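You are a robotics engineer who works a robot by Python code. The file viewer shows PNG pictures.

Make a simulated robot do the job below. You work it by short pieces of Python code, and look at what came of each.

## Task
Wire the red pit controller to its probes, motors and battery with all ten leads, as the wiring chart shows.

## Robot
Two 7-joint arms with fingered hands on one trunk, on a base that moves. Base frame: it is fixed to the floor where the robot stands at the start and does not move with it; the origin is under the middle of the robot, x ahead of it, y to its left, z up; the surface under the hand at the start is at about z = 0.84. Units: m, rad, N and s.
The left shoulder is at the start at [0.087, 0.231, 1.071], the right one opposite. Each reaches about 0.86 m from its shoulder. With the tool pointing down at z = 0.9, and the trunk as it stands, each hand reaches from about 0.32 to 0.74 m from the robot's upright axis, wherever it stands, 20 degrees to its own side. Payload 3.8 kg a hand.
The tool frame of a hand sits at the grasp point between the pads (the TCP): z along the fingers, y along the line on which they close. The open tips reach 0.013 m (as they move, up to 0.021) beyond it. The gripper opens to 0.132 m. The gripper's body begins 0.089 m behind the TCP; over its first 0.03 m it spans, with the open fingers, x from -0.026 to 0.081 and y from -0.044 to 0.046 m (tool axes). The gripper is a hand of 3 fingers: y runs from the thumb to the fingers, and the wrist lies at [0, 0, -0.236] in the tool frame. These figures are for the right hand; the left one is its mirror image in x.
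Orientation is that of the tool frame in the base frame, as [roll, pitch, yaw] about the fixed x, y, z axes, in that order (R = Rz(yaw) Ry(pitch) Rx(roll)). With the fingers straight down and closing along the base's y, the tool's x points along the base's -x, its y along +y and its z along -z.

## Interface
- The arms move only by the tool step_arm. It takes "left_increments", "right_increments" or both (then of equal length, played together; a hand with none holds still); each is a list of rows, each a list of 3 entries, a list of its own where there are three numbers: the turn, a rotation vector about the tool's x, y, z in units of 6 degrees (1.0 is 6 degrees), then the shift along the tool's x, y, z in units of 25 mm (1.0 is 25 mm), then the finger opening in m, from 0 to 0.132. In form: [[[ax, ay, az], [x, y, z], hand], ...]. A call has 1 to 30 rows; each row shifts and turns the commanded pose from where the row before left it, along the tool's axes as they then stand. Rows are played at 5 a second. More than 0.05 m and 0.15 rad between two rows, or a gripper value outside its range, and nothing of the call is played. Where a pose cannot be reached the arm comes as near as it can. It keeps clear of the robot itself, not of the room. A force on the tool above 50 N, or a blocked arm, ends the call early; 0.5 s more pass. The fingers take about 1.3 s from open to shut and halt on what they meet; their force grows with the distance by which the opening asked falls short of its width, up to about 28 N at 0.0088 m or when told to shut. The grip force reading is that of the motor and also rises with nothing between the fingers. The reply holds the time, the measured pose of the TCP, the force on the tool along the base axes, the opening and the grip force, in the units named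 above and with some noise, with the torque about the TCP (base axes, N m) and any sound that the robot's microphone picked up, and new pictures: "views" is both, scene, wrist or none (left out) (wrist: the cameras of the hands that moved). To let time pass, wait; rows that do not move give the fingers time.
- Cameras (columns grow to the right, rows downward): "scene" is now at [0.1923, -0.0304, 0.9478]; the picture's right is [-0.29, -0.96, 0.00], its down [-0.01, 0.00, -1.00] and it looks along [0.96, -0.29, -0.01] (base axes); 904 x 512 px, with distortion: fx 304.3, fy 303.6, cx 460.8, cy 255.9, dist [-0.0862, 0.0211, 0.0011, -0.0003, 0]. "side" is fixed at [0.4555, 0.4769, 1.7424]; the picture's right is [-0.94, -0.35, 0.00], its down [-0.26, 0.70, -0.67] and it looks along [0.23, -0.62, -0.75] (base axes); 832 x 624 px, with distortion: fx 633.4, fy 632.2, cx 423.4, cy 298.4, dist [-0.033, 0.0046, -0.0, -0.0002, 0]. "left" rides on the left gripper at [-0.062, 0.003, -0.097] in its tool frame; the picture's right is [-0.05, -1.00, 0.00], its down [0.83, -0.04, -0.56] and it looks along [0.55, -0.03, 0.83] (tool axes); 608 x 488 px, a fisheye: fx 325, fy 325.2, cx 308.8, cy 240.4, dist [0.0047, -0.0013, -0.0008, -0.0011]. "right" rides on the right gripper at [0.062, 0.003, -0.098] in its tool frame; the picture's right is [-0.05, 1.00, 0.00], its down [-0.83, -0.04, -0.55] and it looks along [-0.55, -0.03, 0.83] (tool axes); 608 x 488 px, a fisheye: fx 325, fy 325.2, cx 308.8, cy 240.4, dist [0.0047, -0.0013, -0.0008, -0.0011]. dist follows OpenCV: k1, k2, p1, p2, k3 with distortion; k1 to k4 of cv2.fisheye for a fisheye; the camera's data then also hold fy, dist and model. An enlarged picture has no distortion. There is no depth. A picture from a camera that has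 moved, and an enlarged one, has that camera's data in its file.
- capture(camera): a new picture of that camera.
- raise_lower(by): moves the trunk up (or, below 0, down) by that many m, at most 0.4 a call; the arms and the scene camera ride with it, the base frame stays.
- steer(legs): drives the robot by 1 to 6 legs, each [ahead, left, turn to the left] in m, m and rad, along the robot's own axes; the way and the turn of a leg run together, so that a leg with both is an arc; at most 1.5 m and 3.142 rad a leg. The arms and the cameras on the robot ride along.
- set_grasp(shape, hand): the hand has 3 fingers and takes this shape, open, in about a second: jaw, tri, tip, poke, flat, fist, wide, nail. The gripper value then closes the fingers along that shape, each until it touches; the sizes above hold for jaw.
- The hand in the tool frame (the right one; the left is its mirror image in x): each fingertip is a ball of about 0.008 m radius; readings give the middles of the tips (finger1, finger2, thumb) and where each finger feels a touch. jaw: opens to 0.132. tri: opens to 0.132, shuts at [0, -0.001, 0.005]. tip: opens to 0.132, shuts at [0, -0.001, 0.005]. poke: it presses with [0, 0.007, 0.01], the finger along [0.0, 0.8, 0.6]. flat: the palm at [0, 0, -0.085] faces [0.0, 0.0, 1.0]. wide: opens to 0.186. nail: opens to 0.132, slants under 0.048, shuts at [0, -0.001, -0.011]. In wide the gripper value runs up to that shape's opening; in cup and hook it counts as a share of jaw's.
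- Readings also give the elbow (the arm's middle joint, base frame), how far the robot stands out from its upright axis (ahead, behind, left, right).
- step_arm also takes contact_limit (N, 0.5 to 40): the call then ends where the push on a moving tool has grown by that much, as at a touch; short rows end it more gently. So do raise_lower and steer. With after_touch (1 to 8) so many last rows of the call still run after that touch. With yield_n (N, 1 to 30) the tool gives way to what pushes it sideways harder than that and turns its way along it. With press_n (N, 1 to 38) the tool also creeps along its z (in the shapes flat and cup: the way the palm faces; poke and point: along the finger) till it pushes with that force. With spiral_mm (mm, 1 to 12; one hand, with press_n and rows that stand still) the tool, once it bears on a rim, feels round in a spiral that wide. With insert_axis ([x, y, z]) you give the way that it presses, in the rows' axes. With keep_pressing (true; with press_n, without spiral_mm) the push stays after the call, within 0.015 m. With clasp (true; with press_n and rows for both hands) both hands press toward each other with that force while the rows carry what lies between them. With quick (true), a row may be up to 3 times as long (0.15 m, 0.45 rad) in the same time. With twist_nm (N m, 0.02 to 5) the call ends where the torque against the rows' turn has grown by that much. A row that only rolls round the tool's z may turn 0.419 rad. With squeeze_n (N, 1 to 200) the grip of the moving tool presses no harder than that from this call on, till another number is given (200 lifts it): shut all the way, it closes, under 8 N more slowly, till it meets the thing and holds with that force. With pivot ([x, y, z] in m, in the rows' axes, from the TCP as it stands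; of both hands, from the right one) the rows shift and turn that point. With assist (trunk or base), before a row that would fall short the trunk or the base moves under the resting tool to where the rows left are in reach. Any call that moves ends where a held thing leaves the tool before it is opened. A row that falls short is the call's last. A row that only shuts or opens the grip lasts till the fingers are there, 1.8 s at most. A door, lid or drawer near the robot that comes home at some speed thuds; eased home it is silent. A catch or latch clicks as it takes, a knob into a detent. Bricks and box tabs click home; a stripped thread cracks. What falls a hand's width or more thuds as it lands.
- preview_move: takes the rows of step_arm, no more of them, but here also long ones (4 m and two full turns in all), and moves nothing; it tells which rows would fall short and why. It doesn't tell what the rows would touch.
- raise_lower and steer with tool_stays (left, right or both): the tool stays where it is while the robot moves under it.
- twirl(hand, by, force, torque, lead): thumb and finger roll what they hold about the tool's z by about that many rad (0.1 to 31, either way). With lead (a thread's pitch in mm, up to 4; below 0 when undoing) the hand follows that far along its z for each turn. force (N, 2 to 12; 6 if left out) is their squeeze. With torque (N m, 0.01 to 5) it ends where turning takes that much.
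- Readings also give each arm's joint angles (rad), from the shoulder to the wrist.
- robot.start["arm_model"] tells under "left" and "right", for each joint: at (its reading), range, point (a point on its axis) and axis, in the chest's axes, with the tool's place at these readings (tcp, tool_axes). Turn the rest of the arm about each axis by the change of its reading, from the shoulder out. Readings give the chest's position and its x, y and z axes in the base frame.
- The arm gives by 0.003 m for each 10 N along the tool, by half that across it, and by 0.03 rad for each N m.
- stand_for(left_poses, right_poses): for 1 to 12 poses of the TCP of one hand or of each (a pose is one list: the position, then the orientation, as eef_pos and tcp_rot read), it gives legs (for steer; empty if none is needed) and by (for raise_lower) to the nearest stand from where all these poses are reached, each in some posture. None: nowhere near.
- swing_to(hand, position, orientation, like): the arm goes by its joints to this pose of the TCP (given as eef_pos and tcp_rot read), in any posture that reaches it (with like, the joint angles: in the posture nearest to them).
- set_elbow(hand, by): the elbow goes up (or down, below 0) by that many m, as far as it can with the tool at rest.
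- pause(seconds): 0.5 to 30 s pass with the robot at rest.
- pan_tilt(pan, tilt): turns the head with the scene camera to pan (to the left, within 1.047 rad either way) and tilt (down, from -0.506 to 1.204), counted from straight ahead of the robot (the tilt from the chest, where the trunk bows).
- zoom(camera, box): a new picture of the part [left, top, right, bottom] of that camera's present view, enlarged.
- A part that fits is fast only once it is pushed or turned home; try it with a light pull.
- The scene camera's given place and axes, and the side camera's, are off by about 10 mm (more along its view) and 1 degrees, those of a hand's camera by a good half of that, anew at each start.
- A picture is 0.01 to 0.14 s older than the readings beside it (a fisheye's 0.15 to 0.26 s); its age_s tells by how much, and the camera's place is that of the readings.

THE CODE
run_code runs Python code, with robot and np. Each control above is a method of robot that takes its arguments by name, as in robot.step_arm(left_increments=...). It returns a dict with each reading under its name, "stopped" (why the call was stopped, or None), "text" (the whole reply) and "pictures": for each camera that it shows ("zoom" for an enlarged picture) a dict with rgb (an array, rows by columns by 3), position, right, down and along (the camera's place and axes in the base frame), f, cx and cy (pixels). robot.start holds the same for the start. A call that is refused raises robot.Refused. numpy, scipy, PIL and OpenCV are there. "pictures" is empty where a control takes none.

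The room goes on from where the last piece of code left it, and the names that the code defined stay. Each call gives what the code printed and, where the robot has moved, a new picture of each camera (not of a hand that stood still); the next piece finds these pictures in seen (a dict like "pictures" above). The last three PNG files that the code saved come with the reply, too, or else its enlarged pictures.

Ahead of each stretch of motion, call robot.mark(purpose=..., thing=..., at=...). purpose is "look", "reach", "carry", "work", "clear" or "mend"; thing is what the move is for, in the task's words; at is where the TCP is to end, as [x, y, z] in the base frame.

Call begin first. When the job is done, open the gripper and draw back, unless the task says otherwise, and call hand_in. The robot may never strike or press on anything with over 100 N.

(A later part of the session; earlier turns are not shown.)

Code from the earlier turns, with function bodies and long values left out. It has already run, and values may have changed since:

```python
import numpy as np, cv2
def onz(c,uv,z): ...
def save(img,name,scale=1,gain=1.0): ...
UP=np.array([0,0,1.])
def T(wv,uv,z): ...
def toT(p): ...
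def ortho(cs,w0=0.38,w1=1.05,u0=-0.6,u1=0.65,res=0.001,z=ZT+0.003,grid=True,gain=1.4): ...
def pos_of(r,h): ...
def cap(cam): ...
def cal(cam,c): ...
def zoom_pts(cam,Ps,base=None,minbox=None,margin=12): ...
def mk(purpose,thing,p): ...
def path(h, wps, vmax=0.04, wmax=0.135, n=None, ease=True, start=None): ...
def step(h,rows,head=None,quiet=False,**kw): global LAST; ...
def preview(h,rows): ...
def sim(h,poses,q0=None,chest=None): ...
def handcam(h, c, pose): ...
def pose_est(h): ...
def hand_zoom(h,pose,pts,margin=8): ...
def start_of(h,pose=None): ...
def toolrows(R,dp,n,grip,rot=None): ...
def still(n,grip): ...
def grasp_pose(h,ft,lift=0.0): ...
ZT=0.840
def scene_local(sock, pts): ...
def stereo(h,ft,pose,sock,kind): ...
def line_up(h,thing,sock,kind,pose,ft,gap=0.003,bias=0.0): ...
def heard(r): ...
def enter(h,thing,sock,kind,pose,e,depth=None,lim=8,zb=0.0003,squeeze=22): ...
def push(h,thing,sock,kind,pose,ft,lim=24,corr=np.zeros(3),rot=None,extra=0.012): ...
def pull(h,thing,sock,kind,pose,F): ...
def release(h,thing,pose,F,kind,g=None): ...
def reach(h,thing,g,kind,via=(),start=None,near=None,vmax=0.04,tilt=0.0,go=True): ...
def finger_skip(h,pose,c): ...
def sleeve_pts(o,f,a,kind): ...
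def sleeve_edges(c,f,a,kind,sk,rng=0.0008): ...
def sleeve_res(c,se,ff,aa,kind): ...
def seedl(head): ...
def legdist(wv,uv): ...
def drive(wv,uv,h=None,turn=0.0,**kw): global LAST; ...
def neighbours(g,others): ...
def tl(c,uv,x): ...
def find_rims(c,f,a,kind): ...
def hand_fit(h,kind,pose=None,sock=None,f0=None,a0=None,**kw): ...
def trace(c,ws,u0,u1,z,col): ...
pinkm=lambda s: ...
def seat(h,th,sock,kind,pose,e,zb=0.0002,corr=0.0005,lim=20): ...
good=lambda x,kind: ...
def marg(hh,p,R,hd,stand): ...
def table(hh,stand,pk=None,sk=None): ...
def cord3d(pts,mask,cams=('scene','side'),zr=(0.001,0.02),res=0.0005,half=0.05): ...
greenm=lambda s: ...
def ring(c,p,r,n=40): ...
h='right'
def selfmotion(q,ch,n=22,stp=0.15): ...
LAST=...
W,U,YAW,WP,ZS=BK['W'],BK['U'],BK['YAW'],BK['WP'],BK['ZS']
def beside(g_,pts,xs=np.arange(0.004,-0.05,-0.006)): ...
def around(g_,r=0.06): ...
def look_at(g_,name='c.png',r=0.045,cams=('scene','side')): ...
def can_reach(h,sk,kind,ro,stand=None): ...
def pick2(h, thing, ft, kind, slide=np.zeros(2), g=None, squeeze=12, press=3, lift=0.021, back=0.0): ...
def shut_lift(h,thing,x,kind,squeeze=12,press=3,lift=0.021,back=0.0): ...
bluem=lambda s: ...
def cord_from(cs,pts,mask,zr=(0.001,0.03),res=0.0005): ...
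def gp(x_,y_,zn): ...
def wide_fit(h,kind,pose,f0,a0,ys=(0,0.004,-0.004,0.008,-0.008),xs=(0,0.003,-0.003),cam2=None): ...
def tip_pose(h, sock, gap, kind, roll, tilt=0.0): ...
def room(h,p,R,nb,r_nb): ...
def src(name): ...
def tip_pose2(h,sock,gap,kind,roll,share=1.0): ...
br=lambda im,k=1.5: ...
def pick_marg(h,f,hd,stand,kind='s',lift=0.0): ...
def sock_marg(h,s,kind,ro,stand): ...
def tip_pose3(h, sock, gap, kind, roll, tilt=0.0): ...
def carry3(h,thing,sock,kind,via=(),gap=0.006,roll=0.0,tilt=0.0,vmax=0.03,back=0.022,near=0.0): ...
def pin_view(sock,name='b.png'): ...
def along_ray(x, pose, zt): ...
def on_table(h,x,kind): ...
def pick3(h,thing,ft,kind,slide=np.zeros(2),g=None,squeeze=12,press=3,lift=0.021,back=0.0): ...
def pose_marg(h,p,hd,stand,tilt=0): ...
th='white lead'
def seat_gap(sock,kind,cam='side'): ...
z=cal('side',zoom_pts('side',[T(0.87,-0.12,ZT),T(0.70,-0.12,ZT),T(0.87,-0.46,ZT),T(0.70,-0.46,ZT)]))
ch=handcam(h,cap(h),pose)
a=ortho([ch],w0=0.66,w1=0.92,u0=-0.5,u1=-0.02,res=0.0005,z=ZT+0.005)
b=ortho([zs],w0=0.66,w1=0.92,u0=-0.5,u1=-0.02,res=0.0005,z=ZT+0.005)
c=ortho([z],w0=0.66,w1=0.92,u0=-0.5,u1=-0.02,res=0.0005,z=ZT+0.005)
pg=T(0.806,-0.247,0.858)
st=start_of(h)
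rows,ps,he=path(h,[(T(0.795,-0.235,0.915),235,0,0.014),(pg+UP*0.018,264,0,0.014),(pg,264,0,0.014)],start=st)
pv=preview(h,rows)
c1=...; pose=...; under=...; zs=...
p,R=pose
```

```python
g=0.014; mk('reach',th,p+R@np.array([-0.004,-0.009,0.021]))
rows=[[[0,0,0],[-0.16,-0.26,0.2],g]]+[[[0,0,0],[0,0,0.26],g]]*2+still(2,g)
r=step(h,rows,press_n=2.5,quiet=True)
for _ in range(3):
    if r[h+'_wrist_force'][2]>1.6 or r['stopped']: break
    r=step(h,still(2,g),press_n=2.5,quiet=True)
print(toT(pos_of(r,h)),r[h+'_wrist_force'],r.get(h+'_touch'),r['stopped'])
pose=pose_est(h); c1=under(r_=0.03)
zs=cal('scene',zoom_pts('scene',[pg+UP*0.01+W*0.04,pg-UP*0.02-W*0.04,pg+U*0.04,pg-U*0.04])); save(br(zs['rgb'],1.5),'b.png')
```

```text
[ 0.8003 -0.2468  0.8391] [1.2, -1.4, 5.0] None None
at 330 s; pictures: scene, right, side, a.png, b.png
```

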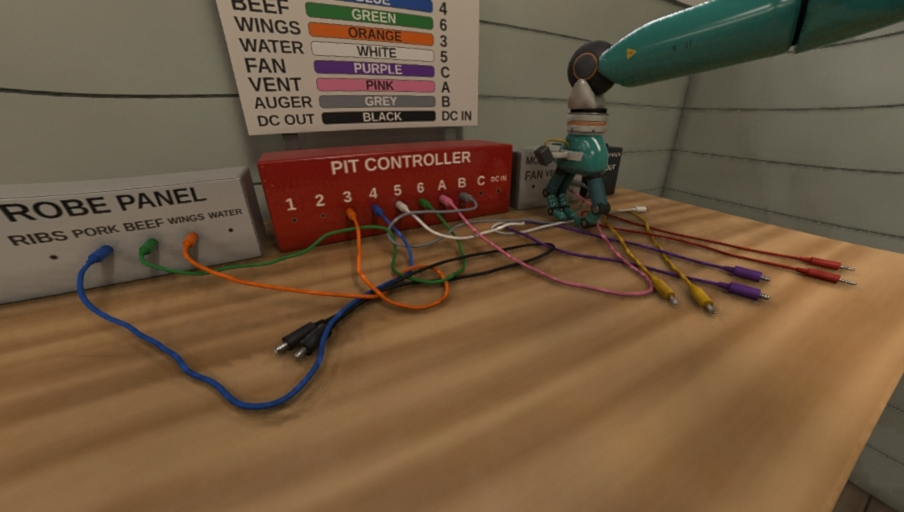

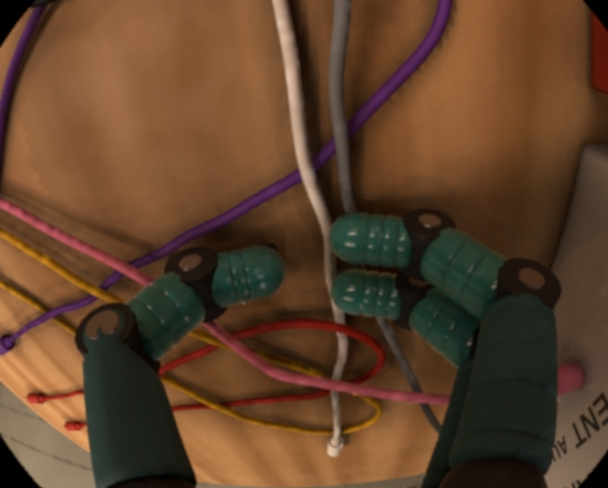

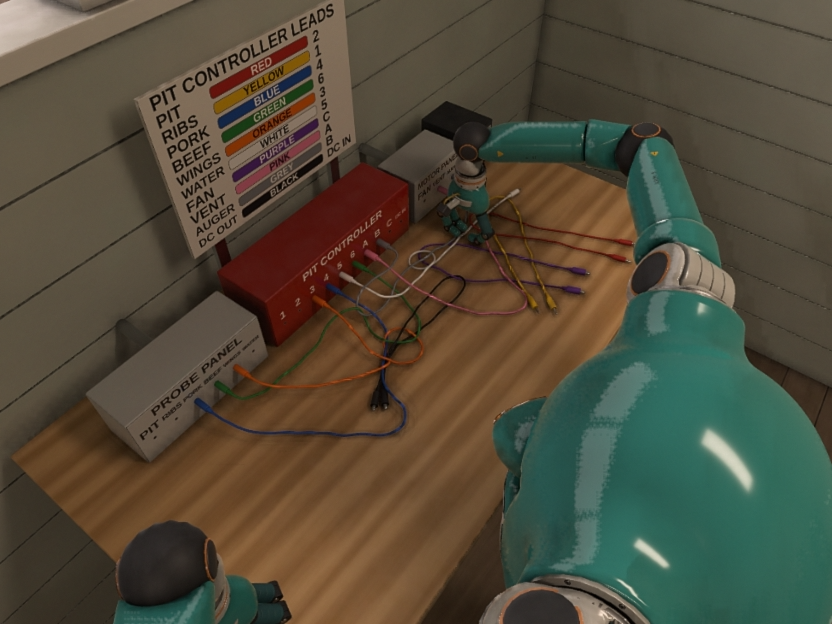

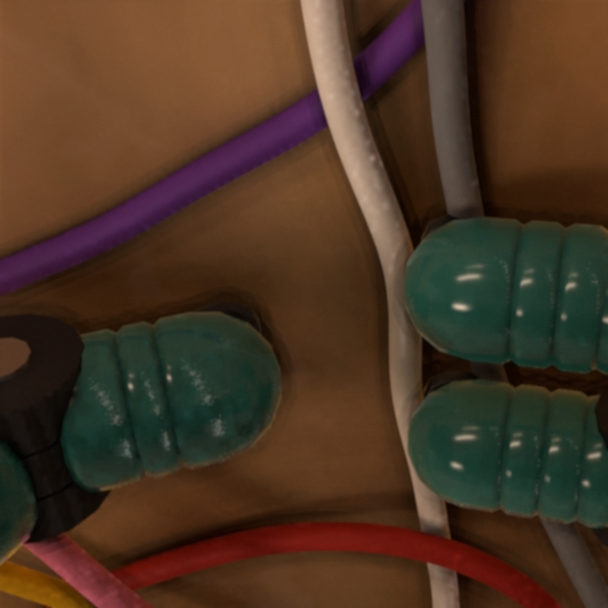

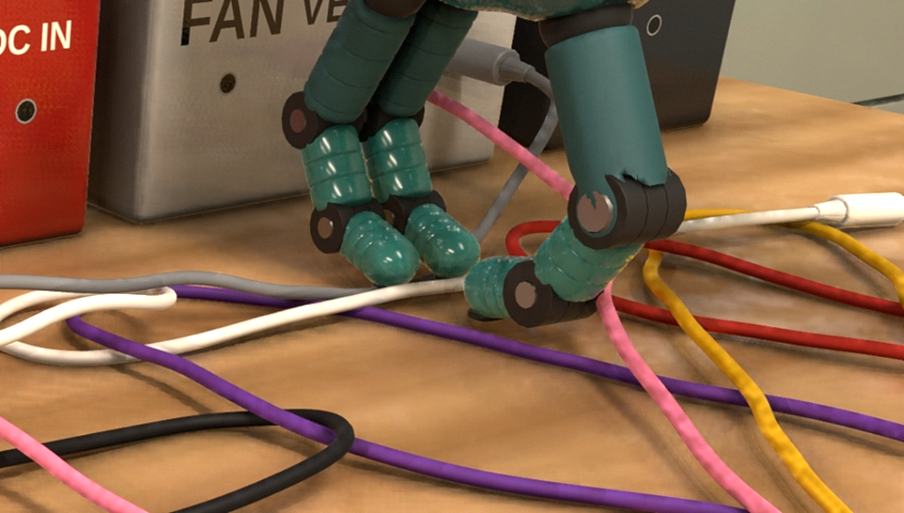

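```python
rows=[[[0,0,0],[0,-0.14,-0.02],g]]+[[[0,0,0],[0,-0.14,0],g]]+still(3,g)
r=step(h,rows,press_n=1.5,quiet=True)
print(toT(pos_of(r,h)),r[h+'_wrist_force'],r.get(h+'_touch'),r['stopped'])
pose=pose_est(h); c1=under(r_=0.03)
zs=cal('scene',zoom_pts('scene',[pg+UP*0.01+W*0.04,pg-UP*0.02-W*0.04,pg+U*0.04,pg-U*0.04])); save(br(zs['rgb'],1.5),'b.png')
```

```text
[ 0.7928 -0.2476  0.8403] [1.6, -0.5, 0.9] None None
at 332 s; pictures: scene, right, side, a.png, b.png
```

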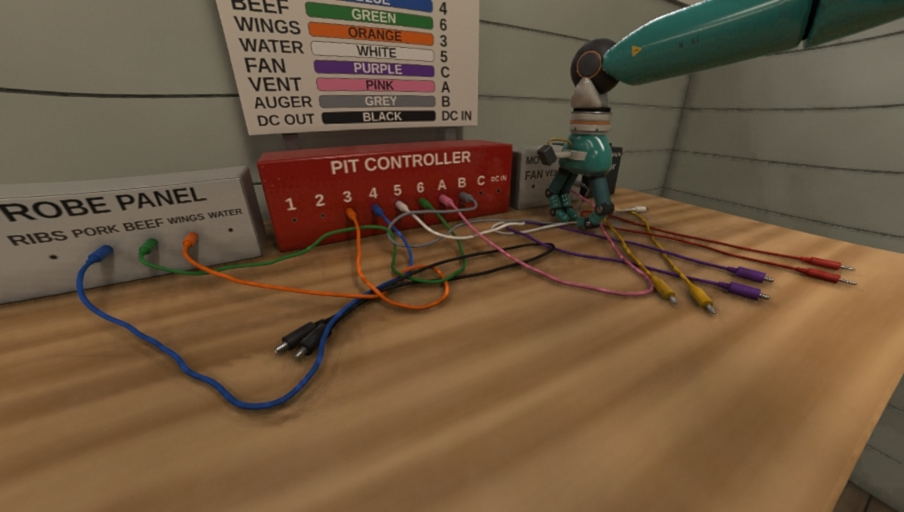

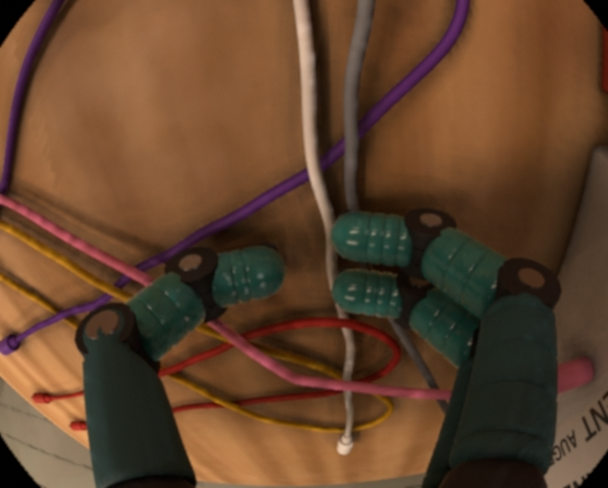

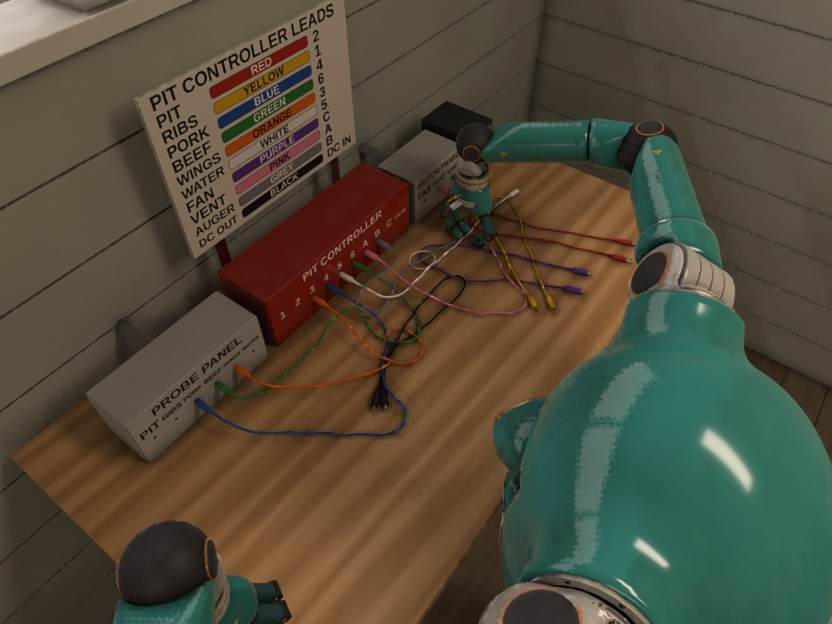

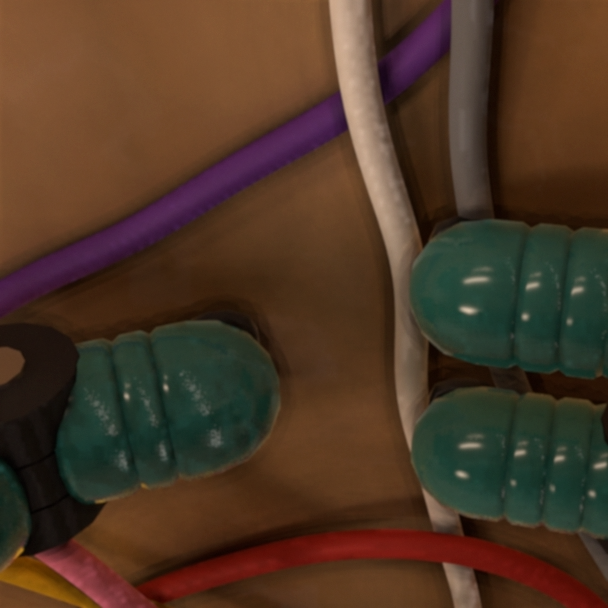

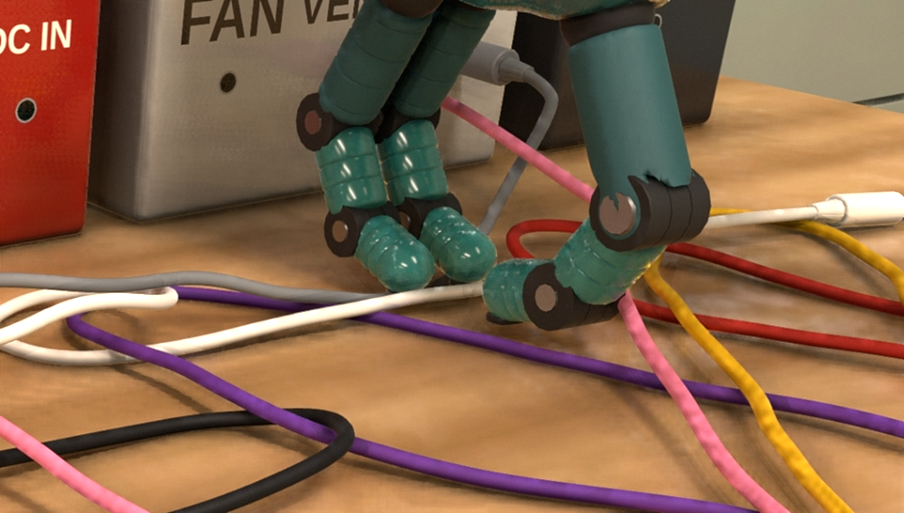

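```python
r=step(h,still(5,0),press_n=3.5,squeeze_n=9,quiet=True); print(toT(pos_of(r,h)),r[h+'_wrist_force'],r[h+'_width'],r[h+'_gripper_force'],r.get(h+'_touch'))
pose=pose_est(h); mk('work',th+', drawing its end out of the other cords',T(0.80,-0.01,0.89))
r=step(h,toolrows(pose[1],UP*0.013-W*0.003+U*0.003,2,0)+still(1,0),quiet=True); print(toT(pos_of(r,h)),r[h+'_wrist_force'],r[h+'_width'],r[h+'_gripper_force'],r.get(h+'_touch'))
pose=pose_est(h); c1=under(r_=0.03)
zs=cal('scene',zoom_pts('scene',[pg+UP*0.01+W*0.04,pg-UP*0.02-W*0.04,pg+U*0.04,pg-U*0.04])); save(br(zs['rgb'],1.5),'b.png')
```

```text
[ 0.7934 -0.2479  0.8402] [2.7, -3.5, 3.2] 0.0 8.8 None
[ 0.7891 -0.2437  0.8526] [-0.1, -0.3, 0.3] 0.0 8.9 None
at 334 s; pictures: scene, right, side, a.png, b.png
```

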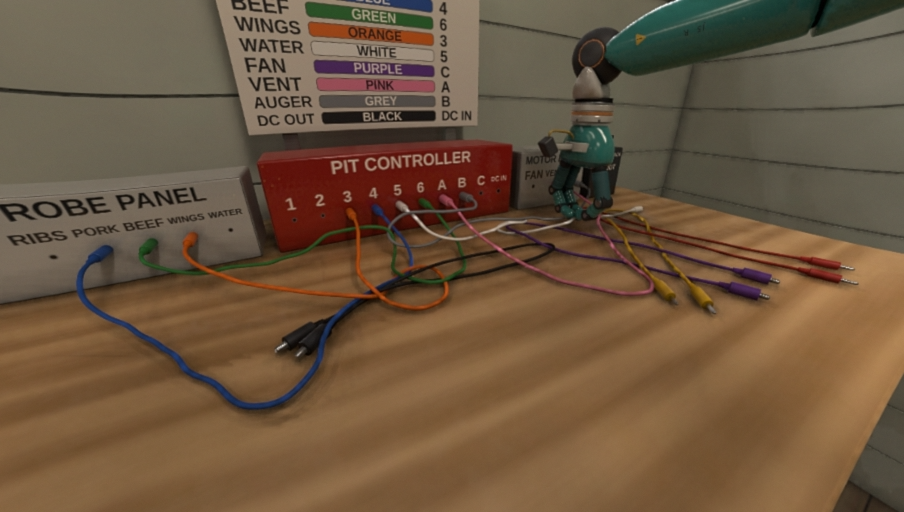

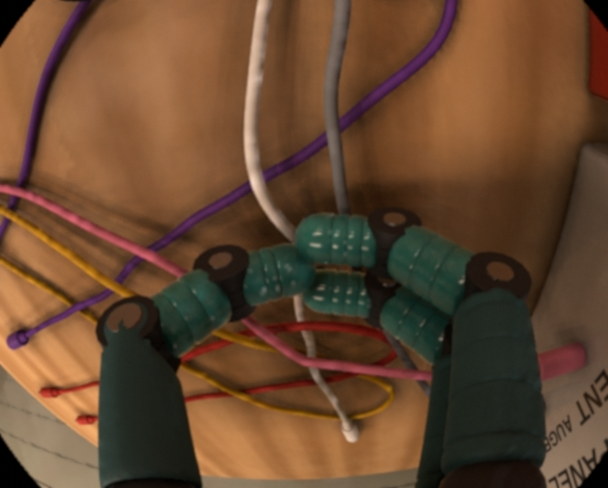

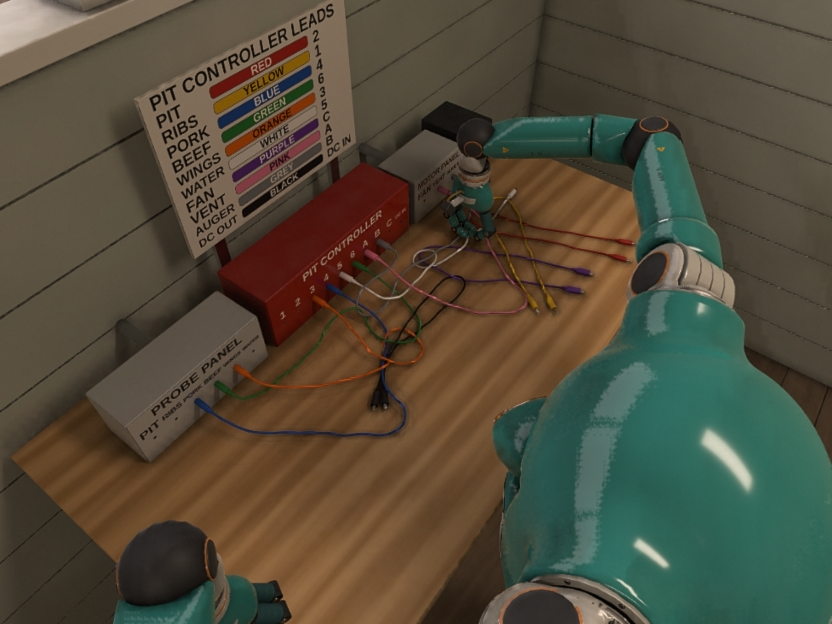

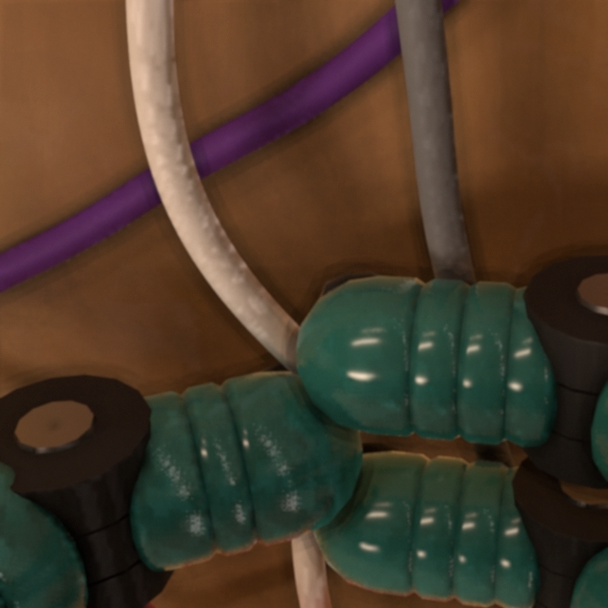

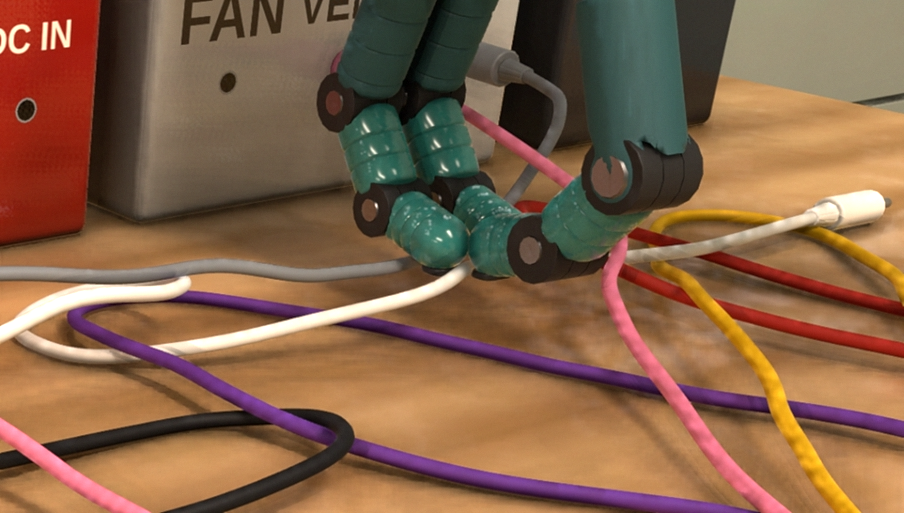

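```python
st=start_of(h); rows,ps,he=path(h,[(T(0.768,-0.20,0.868),264,0,0),(T(0.758,-0.13,0.883),264,0,0),(T(0.765,-0.085,0.892),264,0,0)],vmax=0.02,start=st)
pv=preview(h,rows); print(len(rows),pv.split('\n')[0][:300],sim(h,ps)[1:])
def views(pts,names=('a.png','b.png'),k=1.5):
    for c_,n in zip(('scene','side'),names):
        z=cal(c_,zoom_pts(c_,pts)); save(cv2.resize(br(z['rgb'],k),None,fx=1.2,fy=1.2),n)
if pv.startswith('every'):
    r=step(h,rows+still(1,0),head=he); views([T(0.85,-0.08,ZT),T(0.70,-0.1,ZT),T(0.85,-0.42,ZT+0.03),T(0.70,-0.42,ZT)])
```

```text
10 every row is in reach (np.float64(0.0), np.float64(0.37))
t=336.7 right T=[ 0.7655 -0.0852  0.8909] head 264.1 tilt 0.2 roll [ 0.2  0.  -0. ] F(w,u,z)=[ 0.  -0.7 -0.3] width 0.0000 gf 8.7 q=[ 1.02  1.4  -0.72  1.88 -1.64  1.58 -2.17] stop=None
   > right joints allow a turn about the tool's z of: [5.236, -0.698]
   > stops so far: 1
at 337 s; pictures: scene, right, side, a.png, b.png
```

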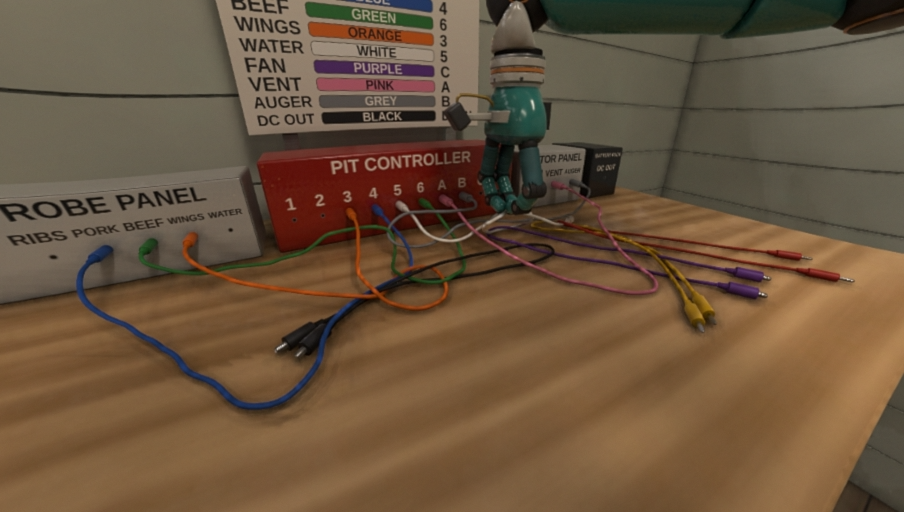

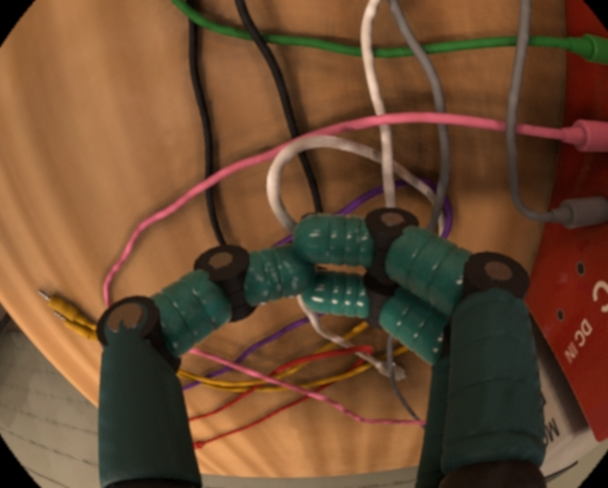

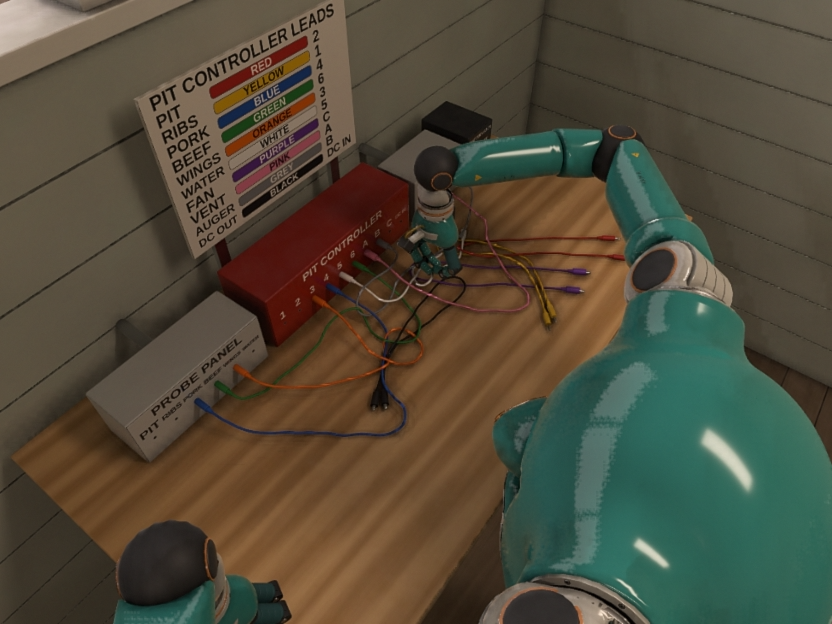

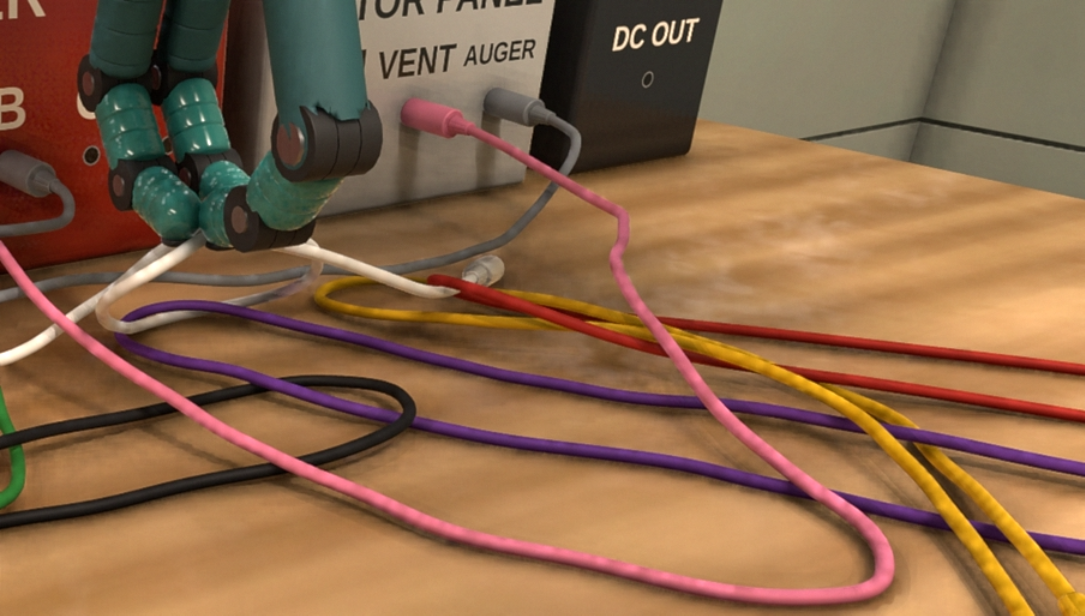

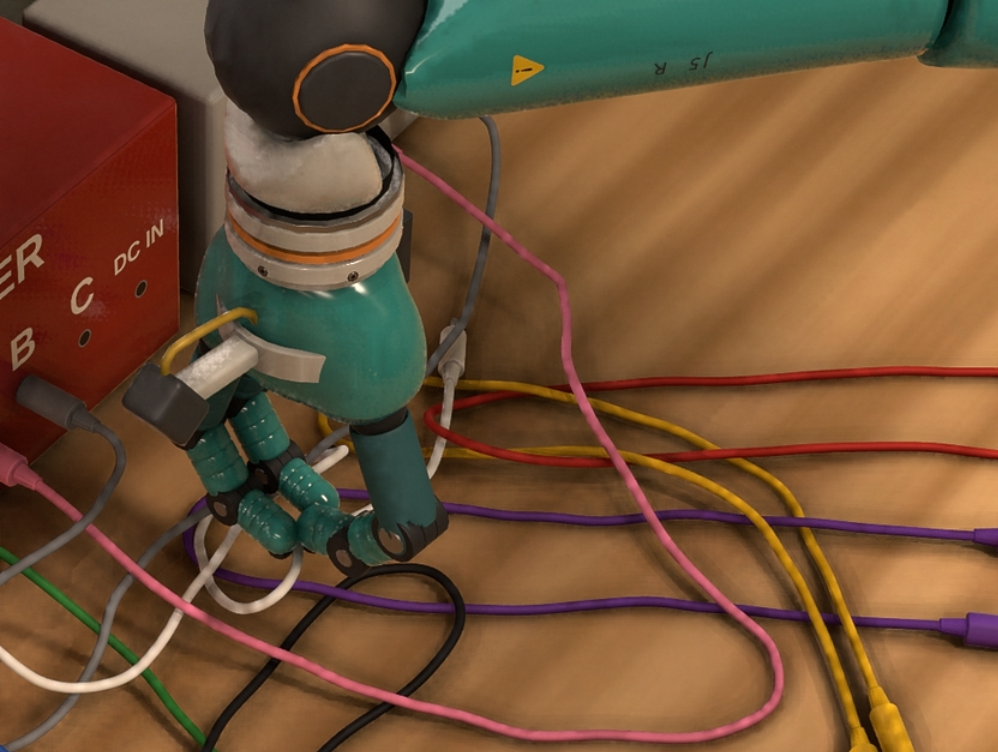

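```python
pose=pose_est(h)
pts=[T(0.85,-0.17,ZT),T(0.73,-0.17,ZT),T(0.85,-0.32,ZT+0.02),T(0.73,-0.32,ZT)]
views(pts); c=hand_zoom(h,pose,pts,margin=2); save(br(c['rgb'],1.3),'c.png')
```

```text
at 337 s; pictures: a.png, b.png, c.png
```

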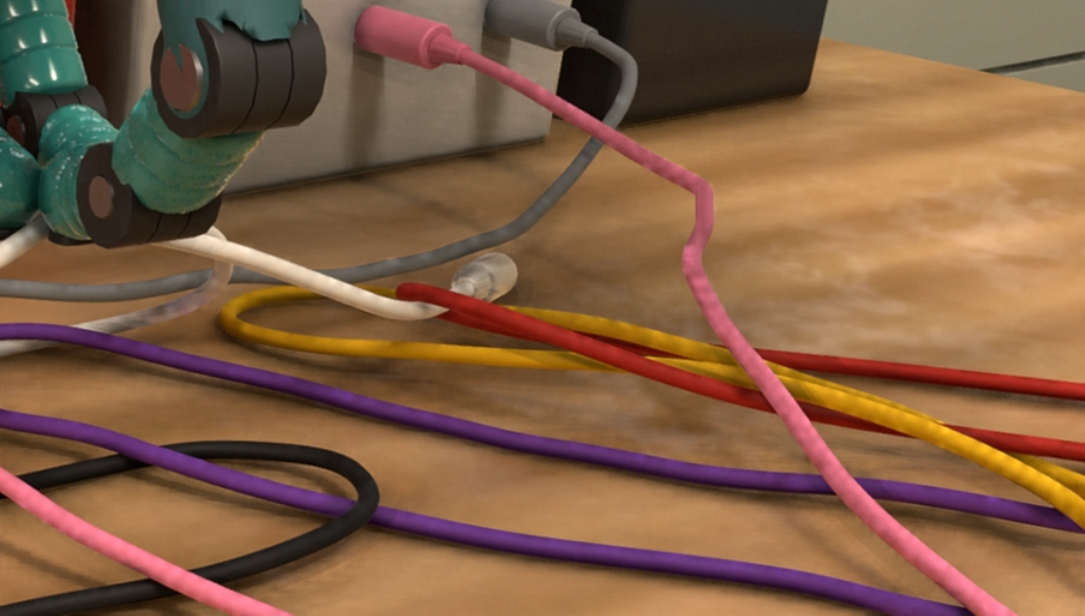

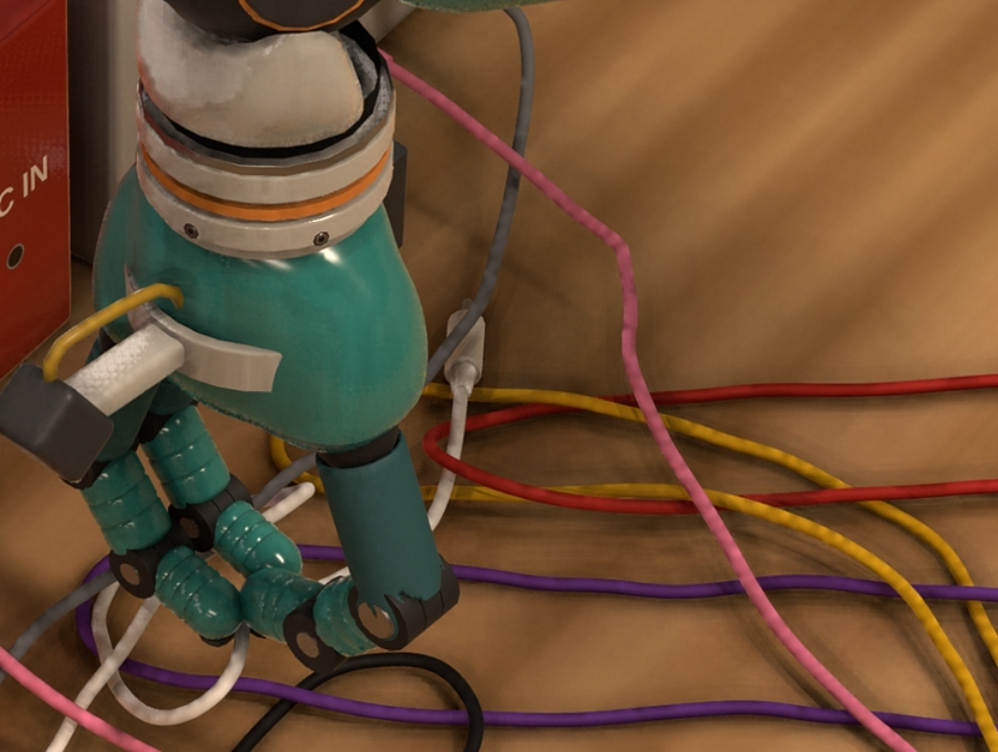

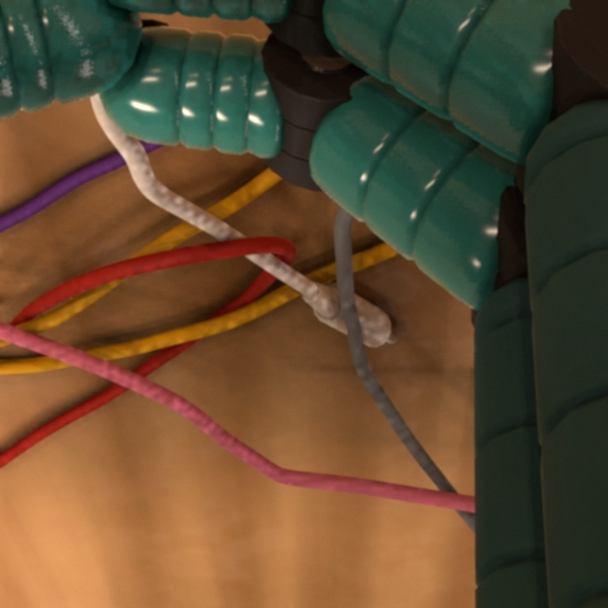

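```python
st=start_of(h); rows,ps,he=path(h,[(T(0.762,-0.05,0.915),264,0,0),(T(0.765,-0.015,0.935),264,0,0)],vmax=0.02,start=st)
pv=preview(h,rows); print(len(rows),pv.split('\n')[0][:300],sim(h,ps)[1:])
if pv.startswith('every'):
    r=step(h,rows+still(2,0),head=he); pose=pose_est(h); pts=[T(0.86,-0.05,ZT+0.04),T(0.72,-0.08,ZT),T(0.86,-0.30,ZT+0.02),T(0.72,-0.30,ZT)]
    views(pts); c=hand_zoom(h,pose,pts,margin=2); save(br(c['rgb'],1.3),'c.png')
```

```text
6 every row is in reach (np.float64(0.0), np.float64(0.39))
t=338.4 right T=[ 0.7632 -0.0161  0.9342] head 264.0 tilt -0.3 roll [ 0. -0.  0.] F(w,u,z)=[ 0.3 -0.3  0.8] width 0.0000 gf 9.2 q=[ 1.2   1.26 -0.74  1.91 -1.62  1.73 -1.99] stop=None
   > left_mean force: [-0.12, 0.41, -0.46]
   > right_mean force: [0.2, -0.3, -0.03]
   > right joints allow a turn about the tool's z of: [4.887, -0.873]
   > stops so far: 1
at 338 s; pictures: scene, right, side, a.png, b.png, c.png
```

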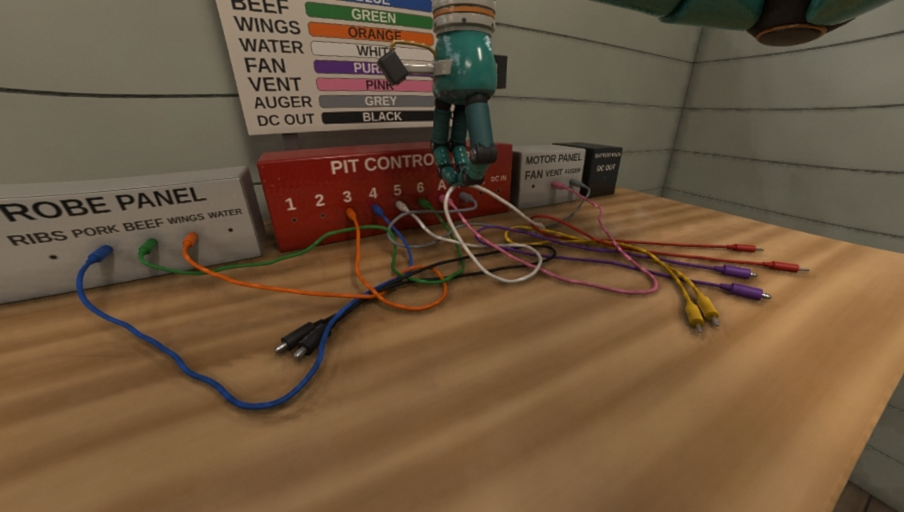

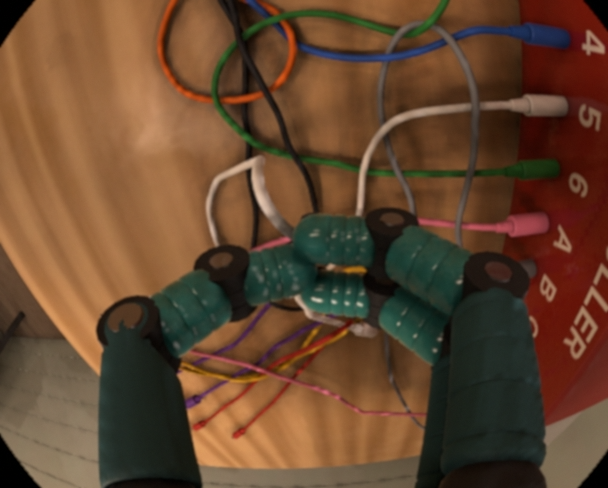

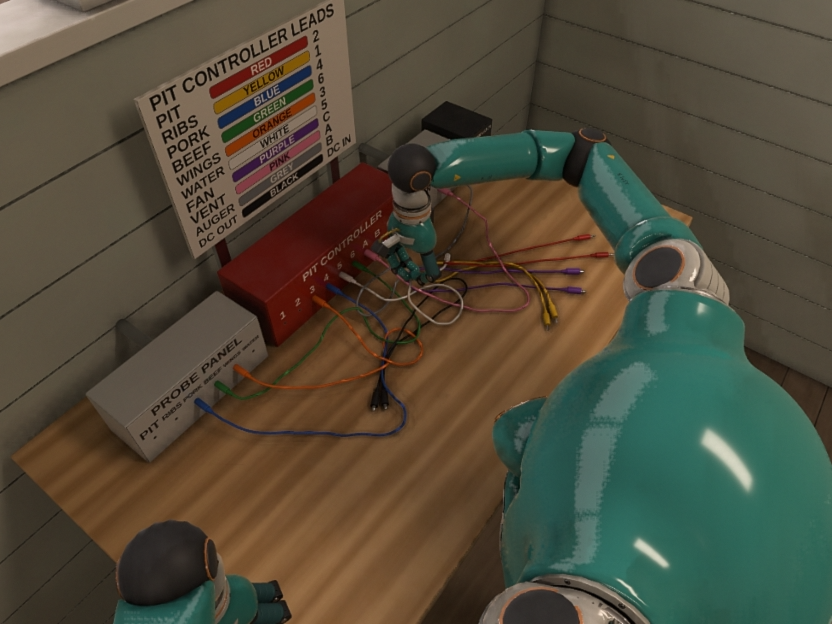

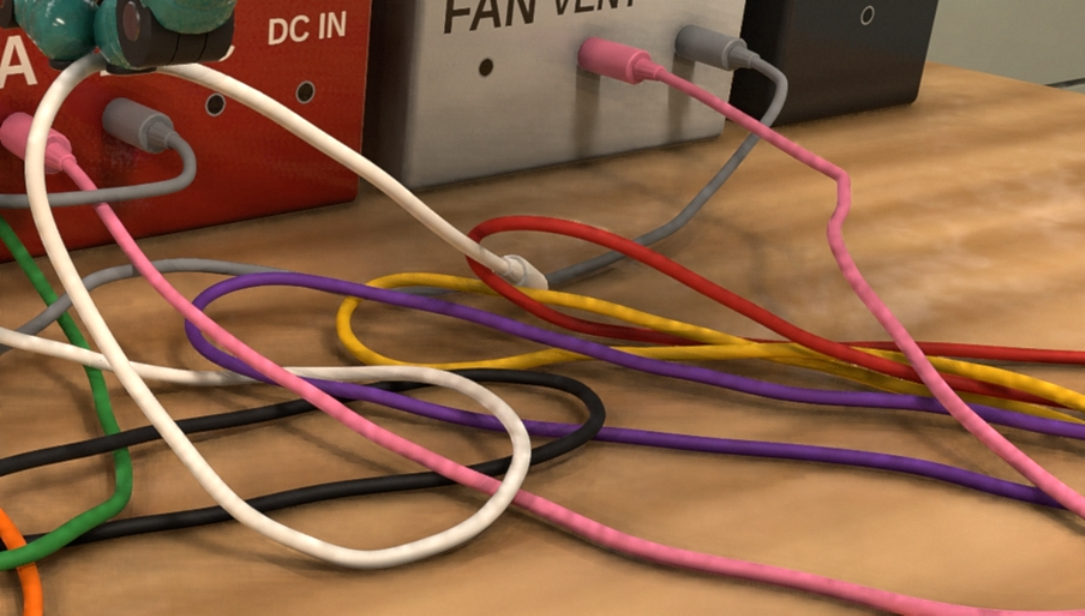

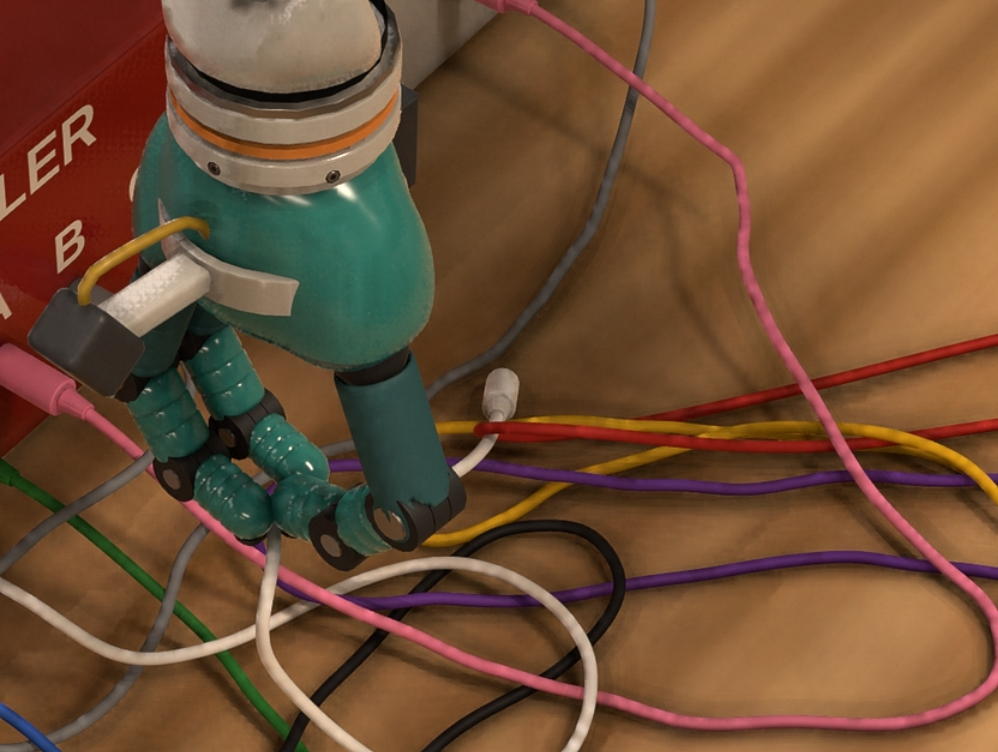

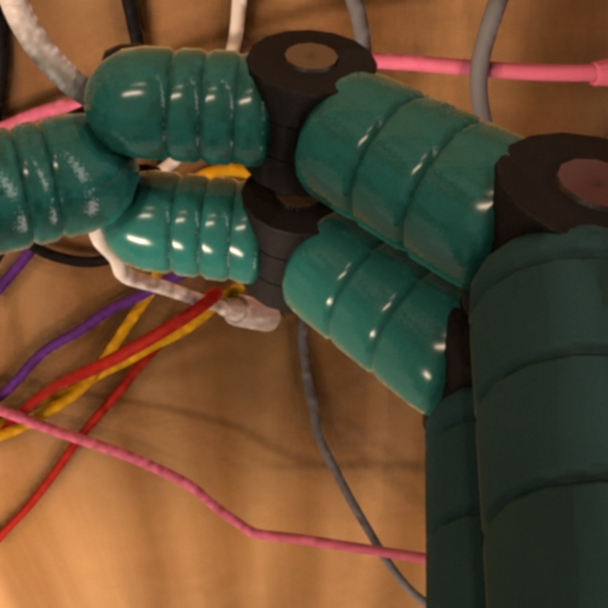

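```python
mk('work',th+', lifting its end out of the red loop',T(0.775,-0.15,1.10))
st=start_of(h); rows,ps,he=path(h,[(T(0.765,-0.07,0.99),260,0,0),(T(0.772,-0.13,1.05),255,0,0),(T(0.775,-0.15,1.10),250,0,0)],vmax=0.025,start=st)
pv=preview(h,rows); print(len(rows),pv.split('\n')[0][:300],sim(h,ps)[1:])
if pv.startswith('every'):
    r=step(h,rows+still(2,0),head=he); pose=pose_est(h); pts=[T(0.86,-0.05,ZT+0.14),T(0.72,-0.08,ZT),T(0.86,-0.30,ZT+0.02),T(0.72,-0.30,ZT)]
    views(pts)
```

```text
10 every row is in reach (np.float64(0.0), np.float64(0.15))
t=341.0 right T=[ 0.7729 -0.1503  1.1029] head 249.8 tilt 0.2 roll [-0.  0.  0.] F(w,u,z)=[-0.1  0.1 -1.3] width 0.0000 gf 9.2 q=[ 1.49  1.6  -0.77  1.65 -1.35  1.93 -2.13] stop=None
   > left_mean force: [0.07, -0.05, 0.24]
   > right_mean force: [0.07, -0.33, -0.39]
   > right joints allow a turn about the tool's z of: [5.061, -0.873]
   > stops so far: 1
at 342 s; pictures: scene, right, side, a.png, b.png
```

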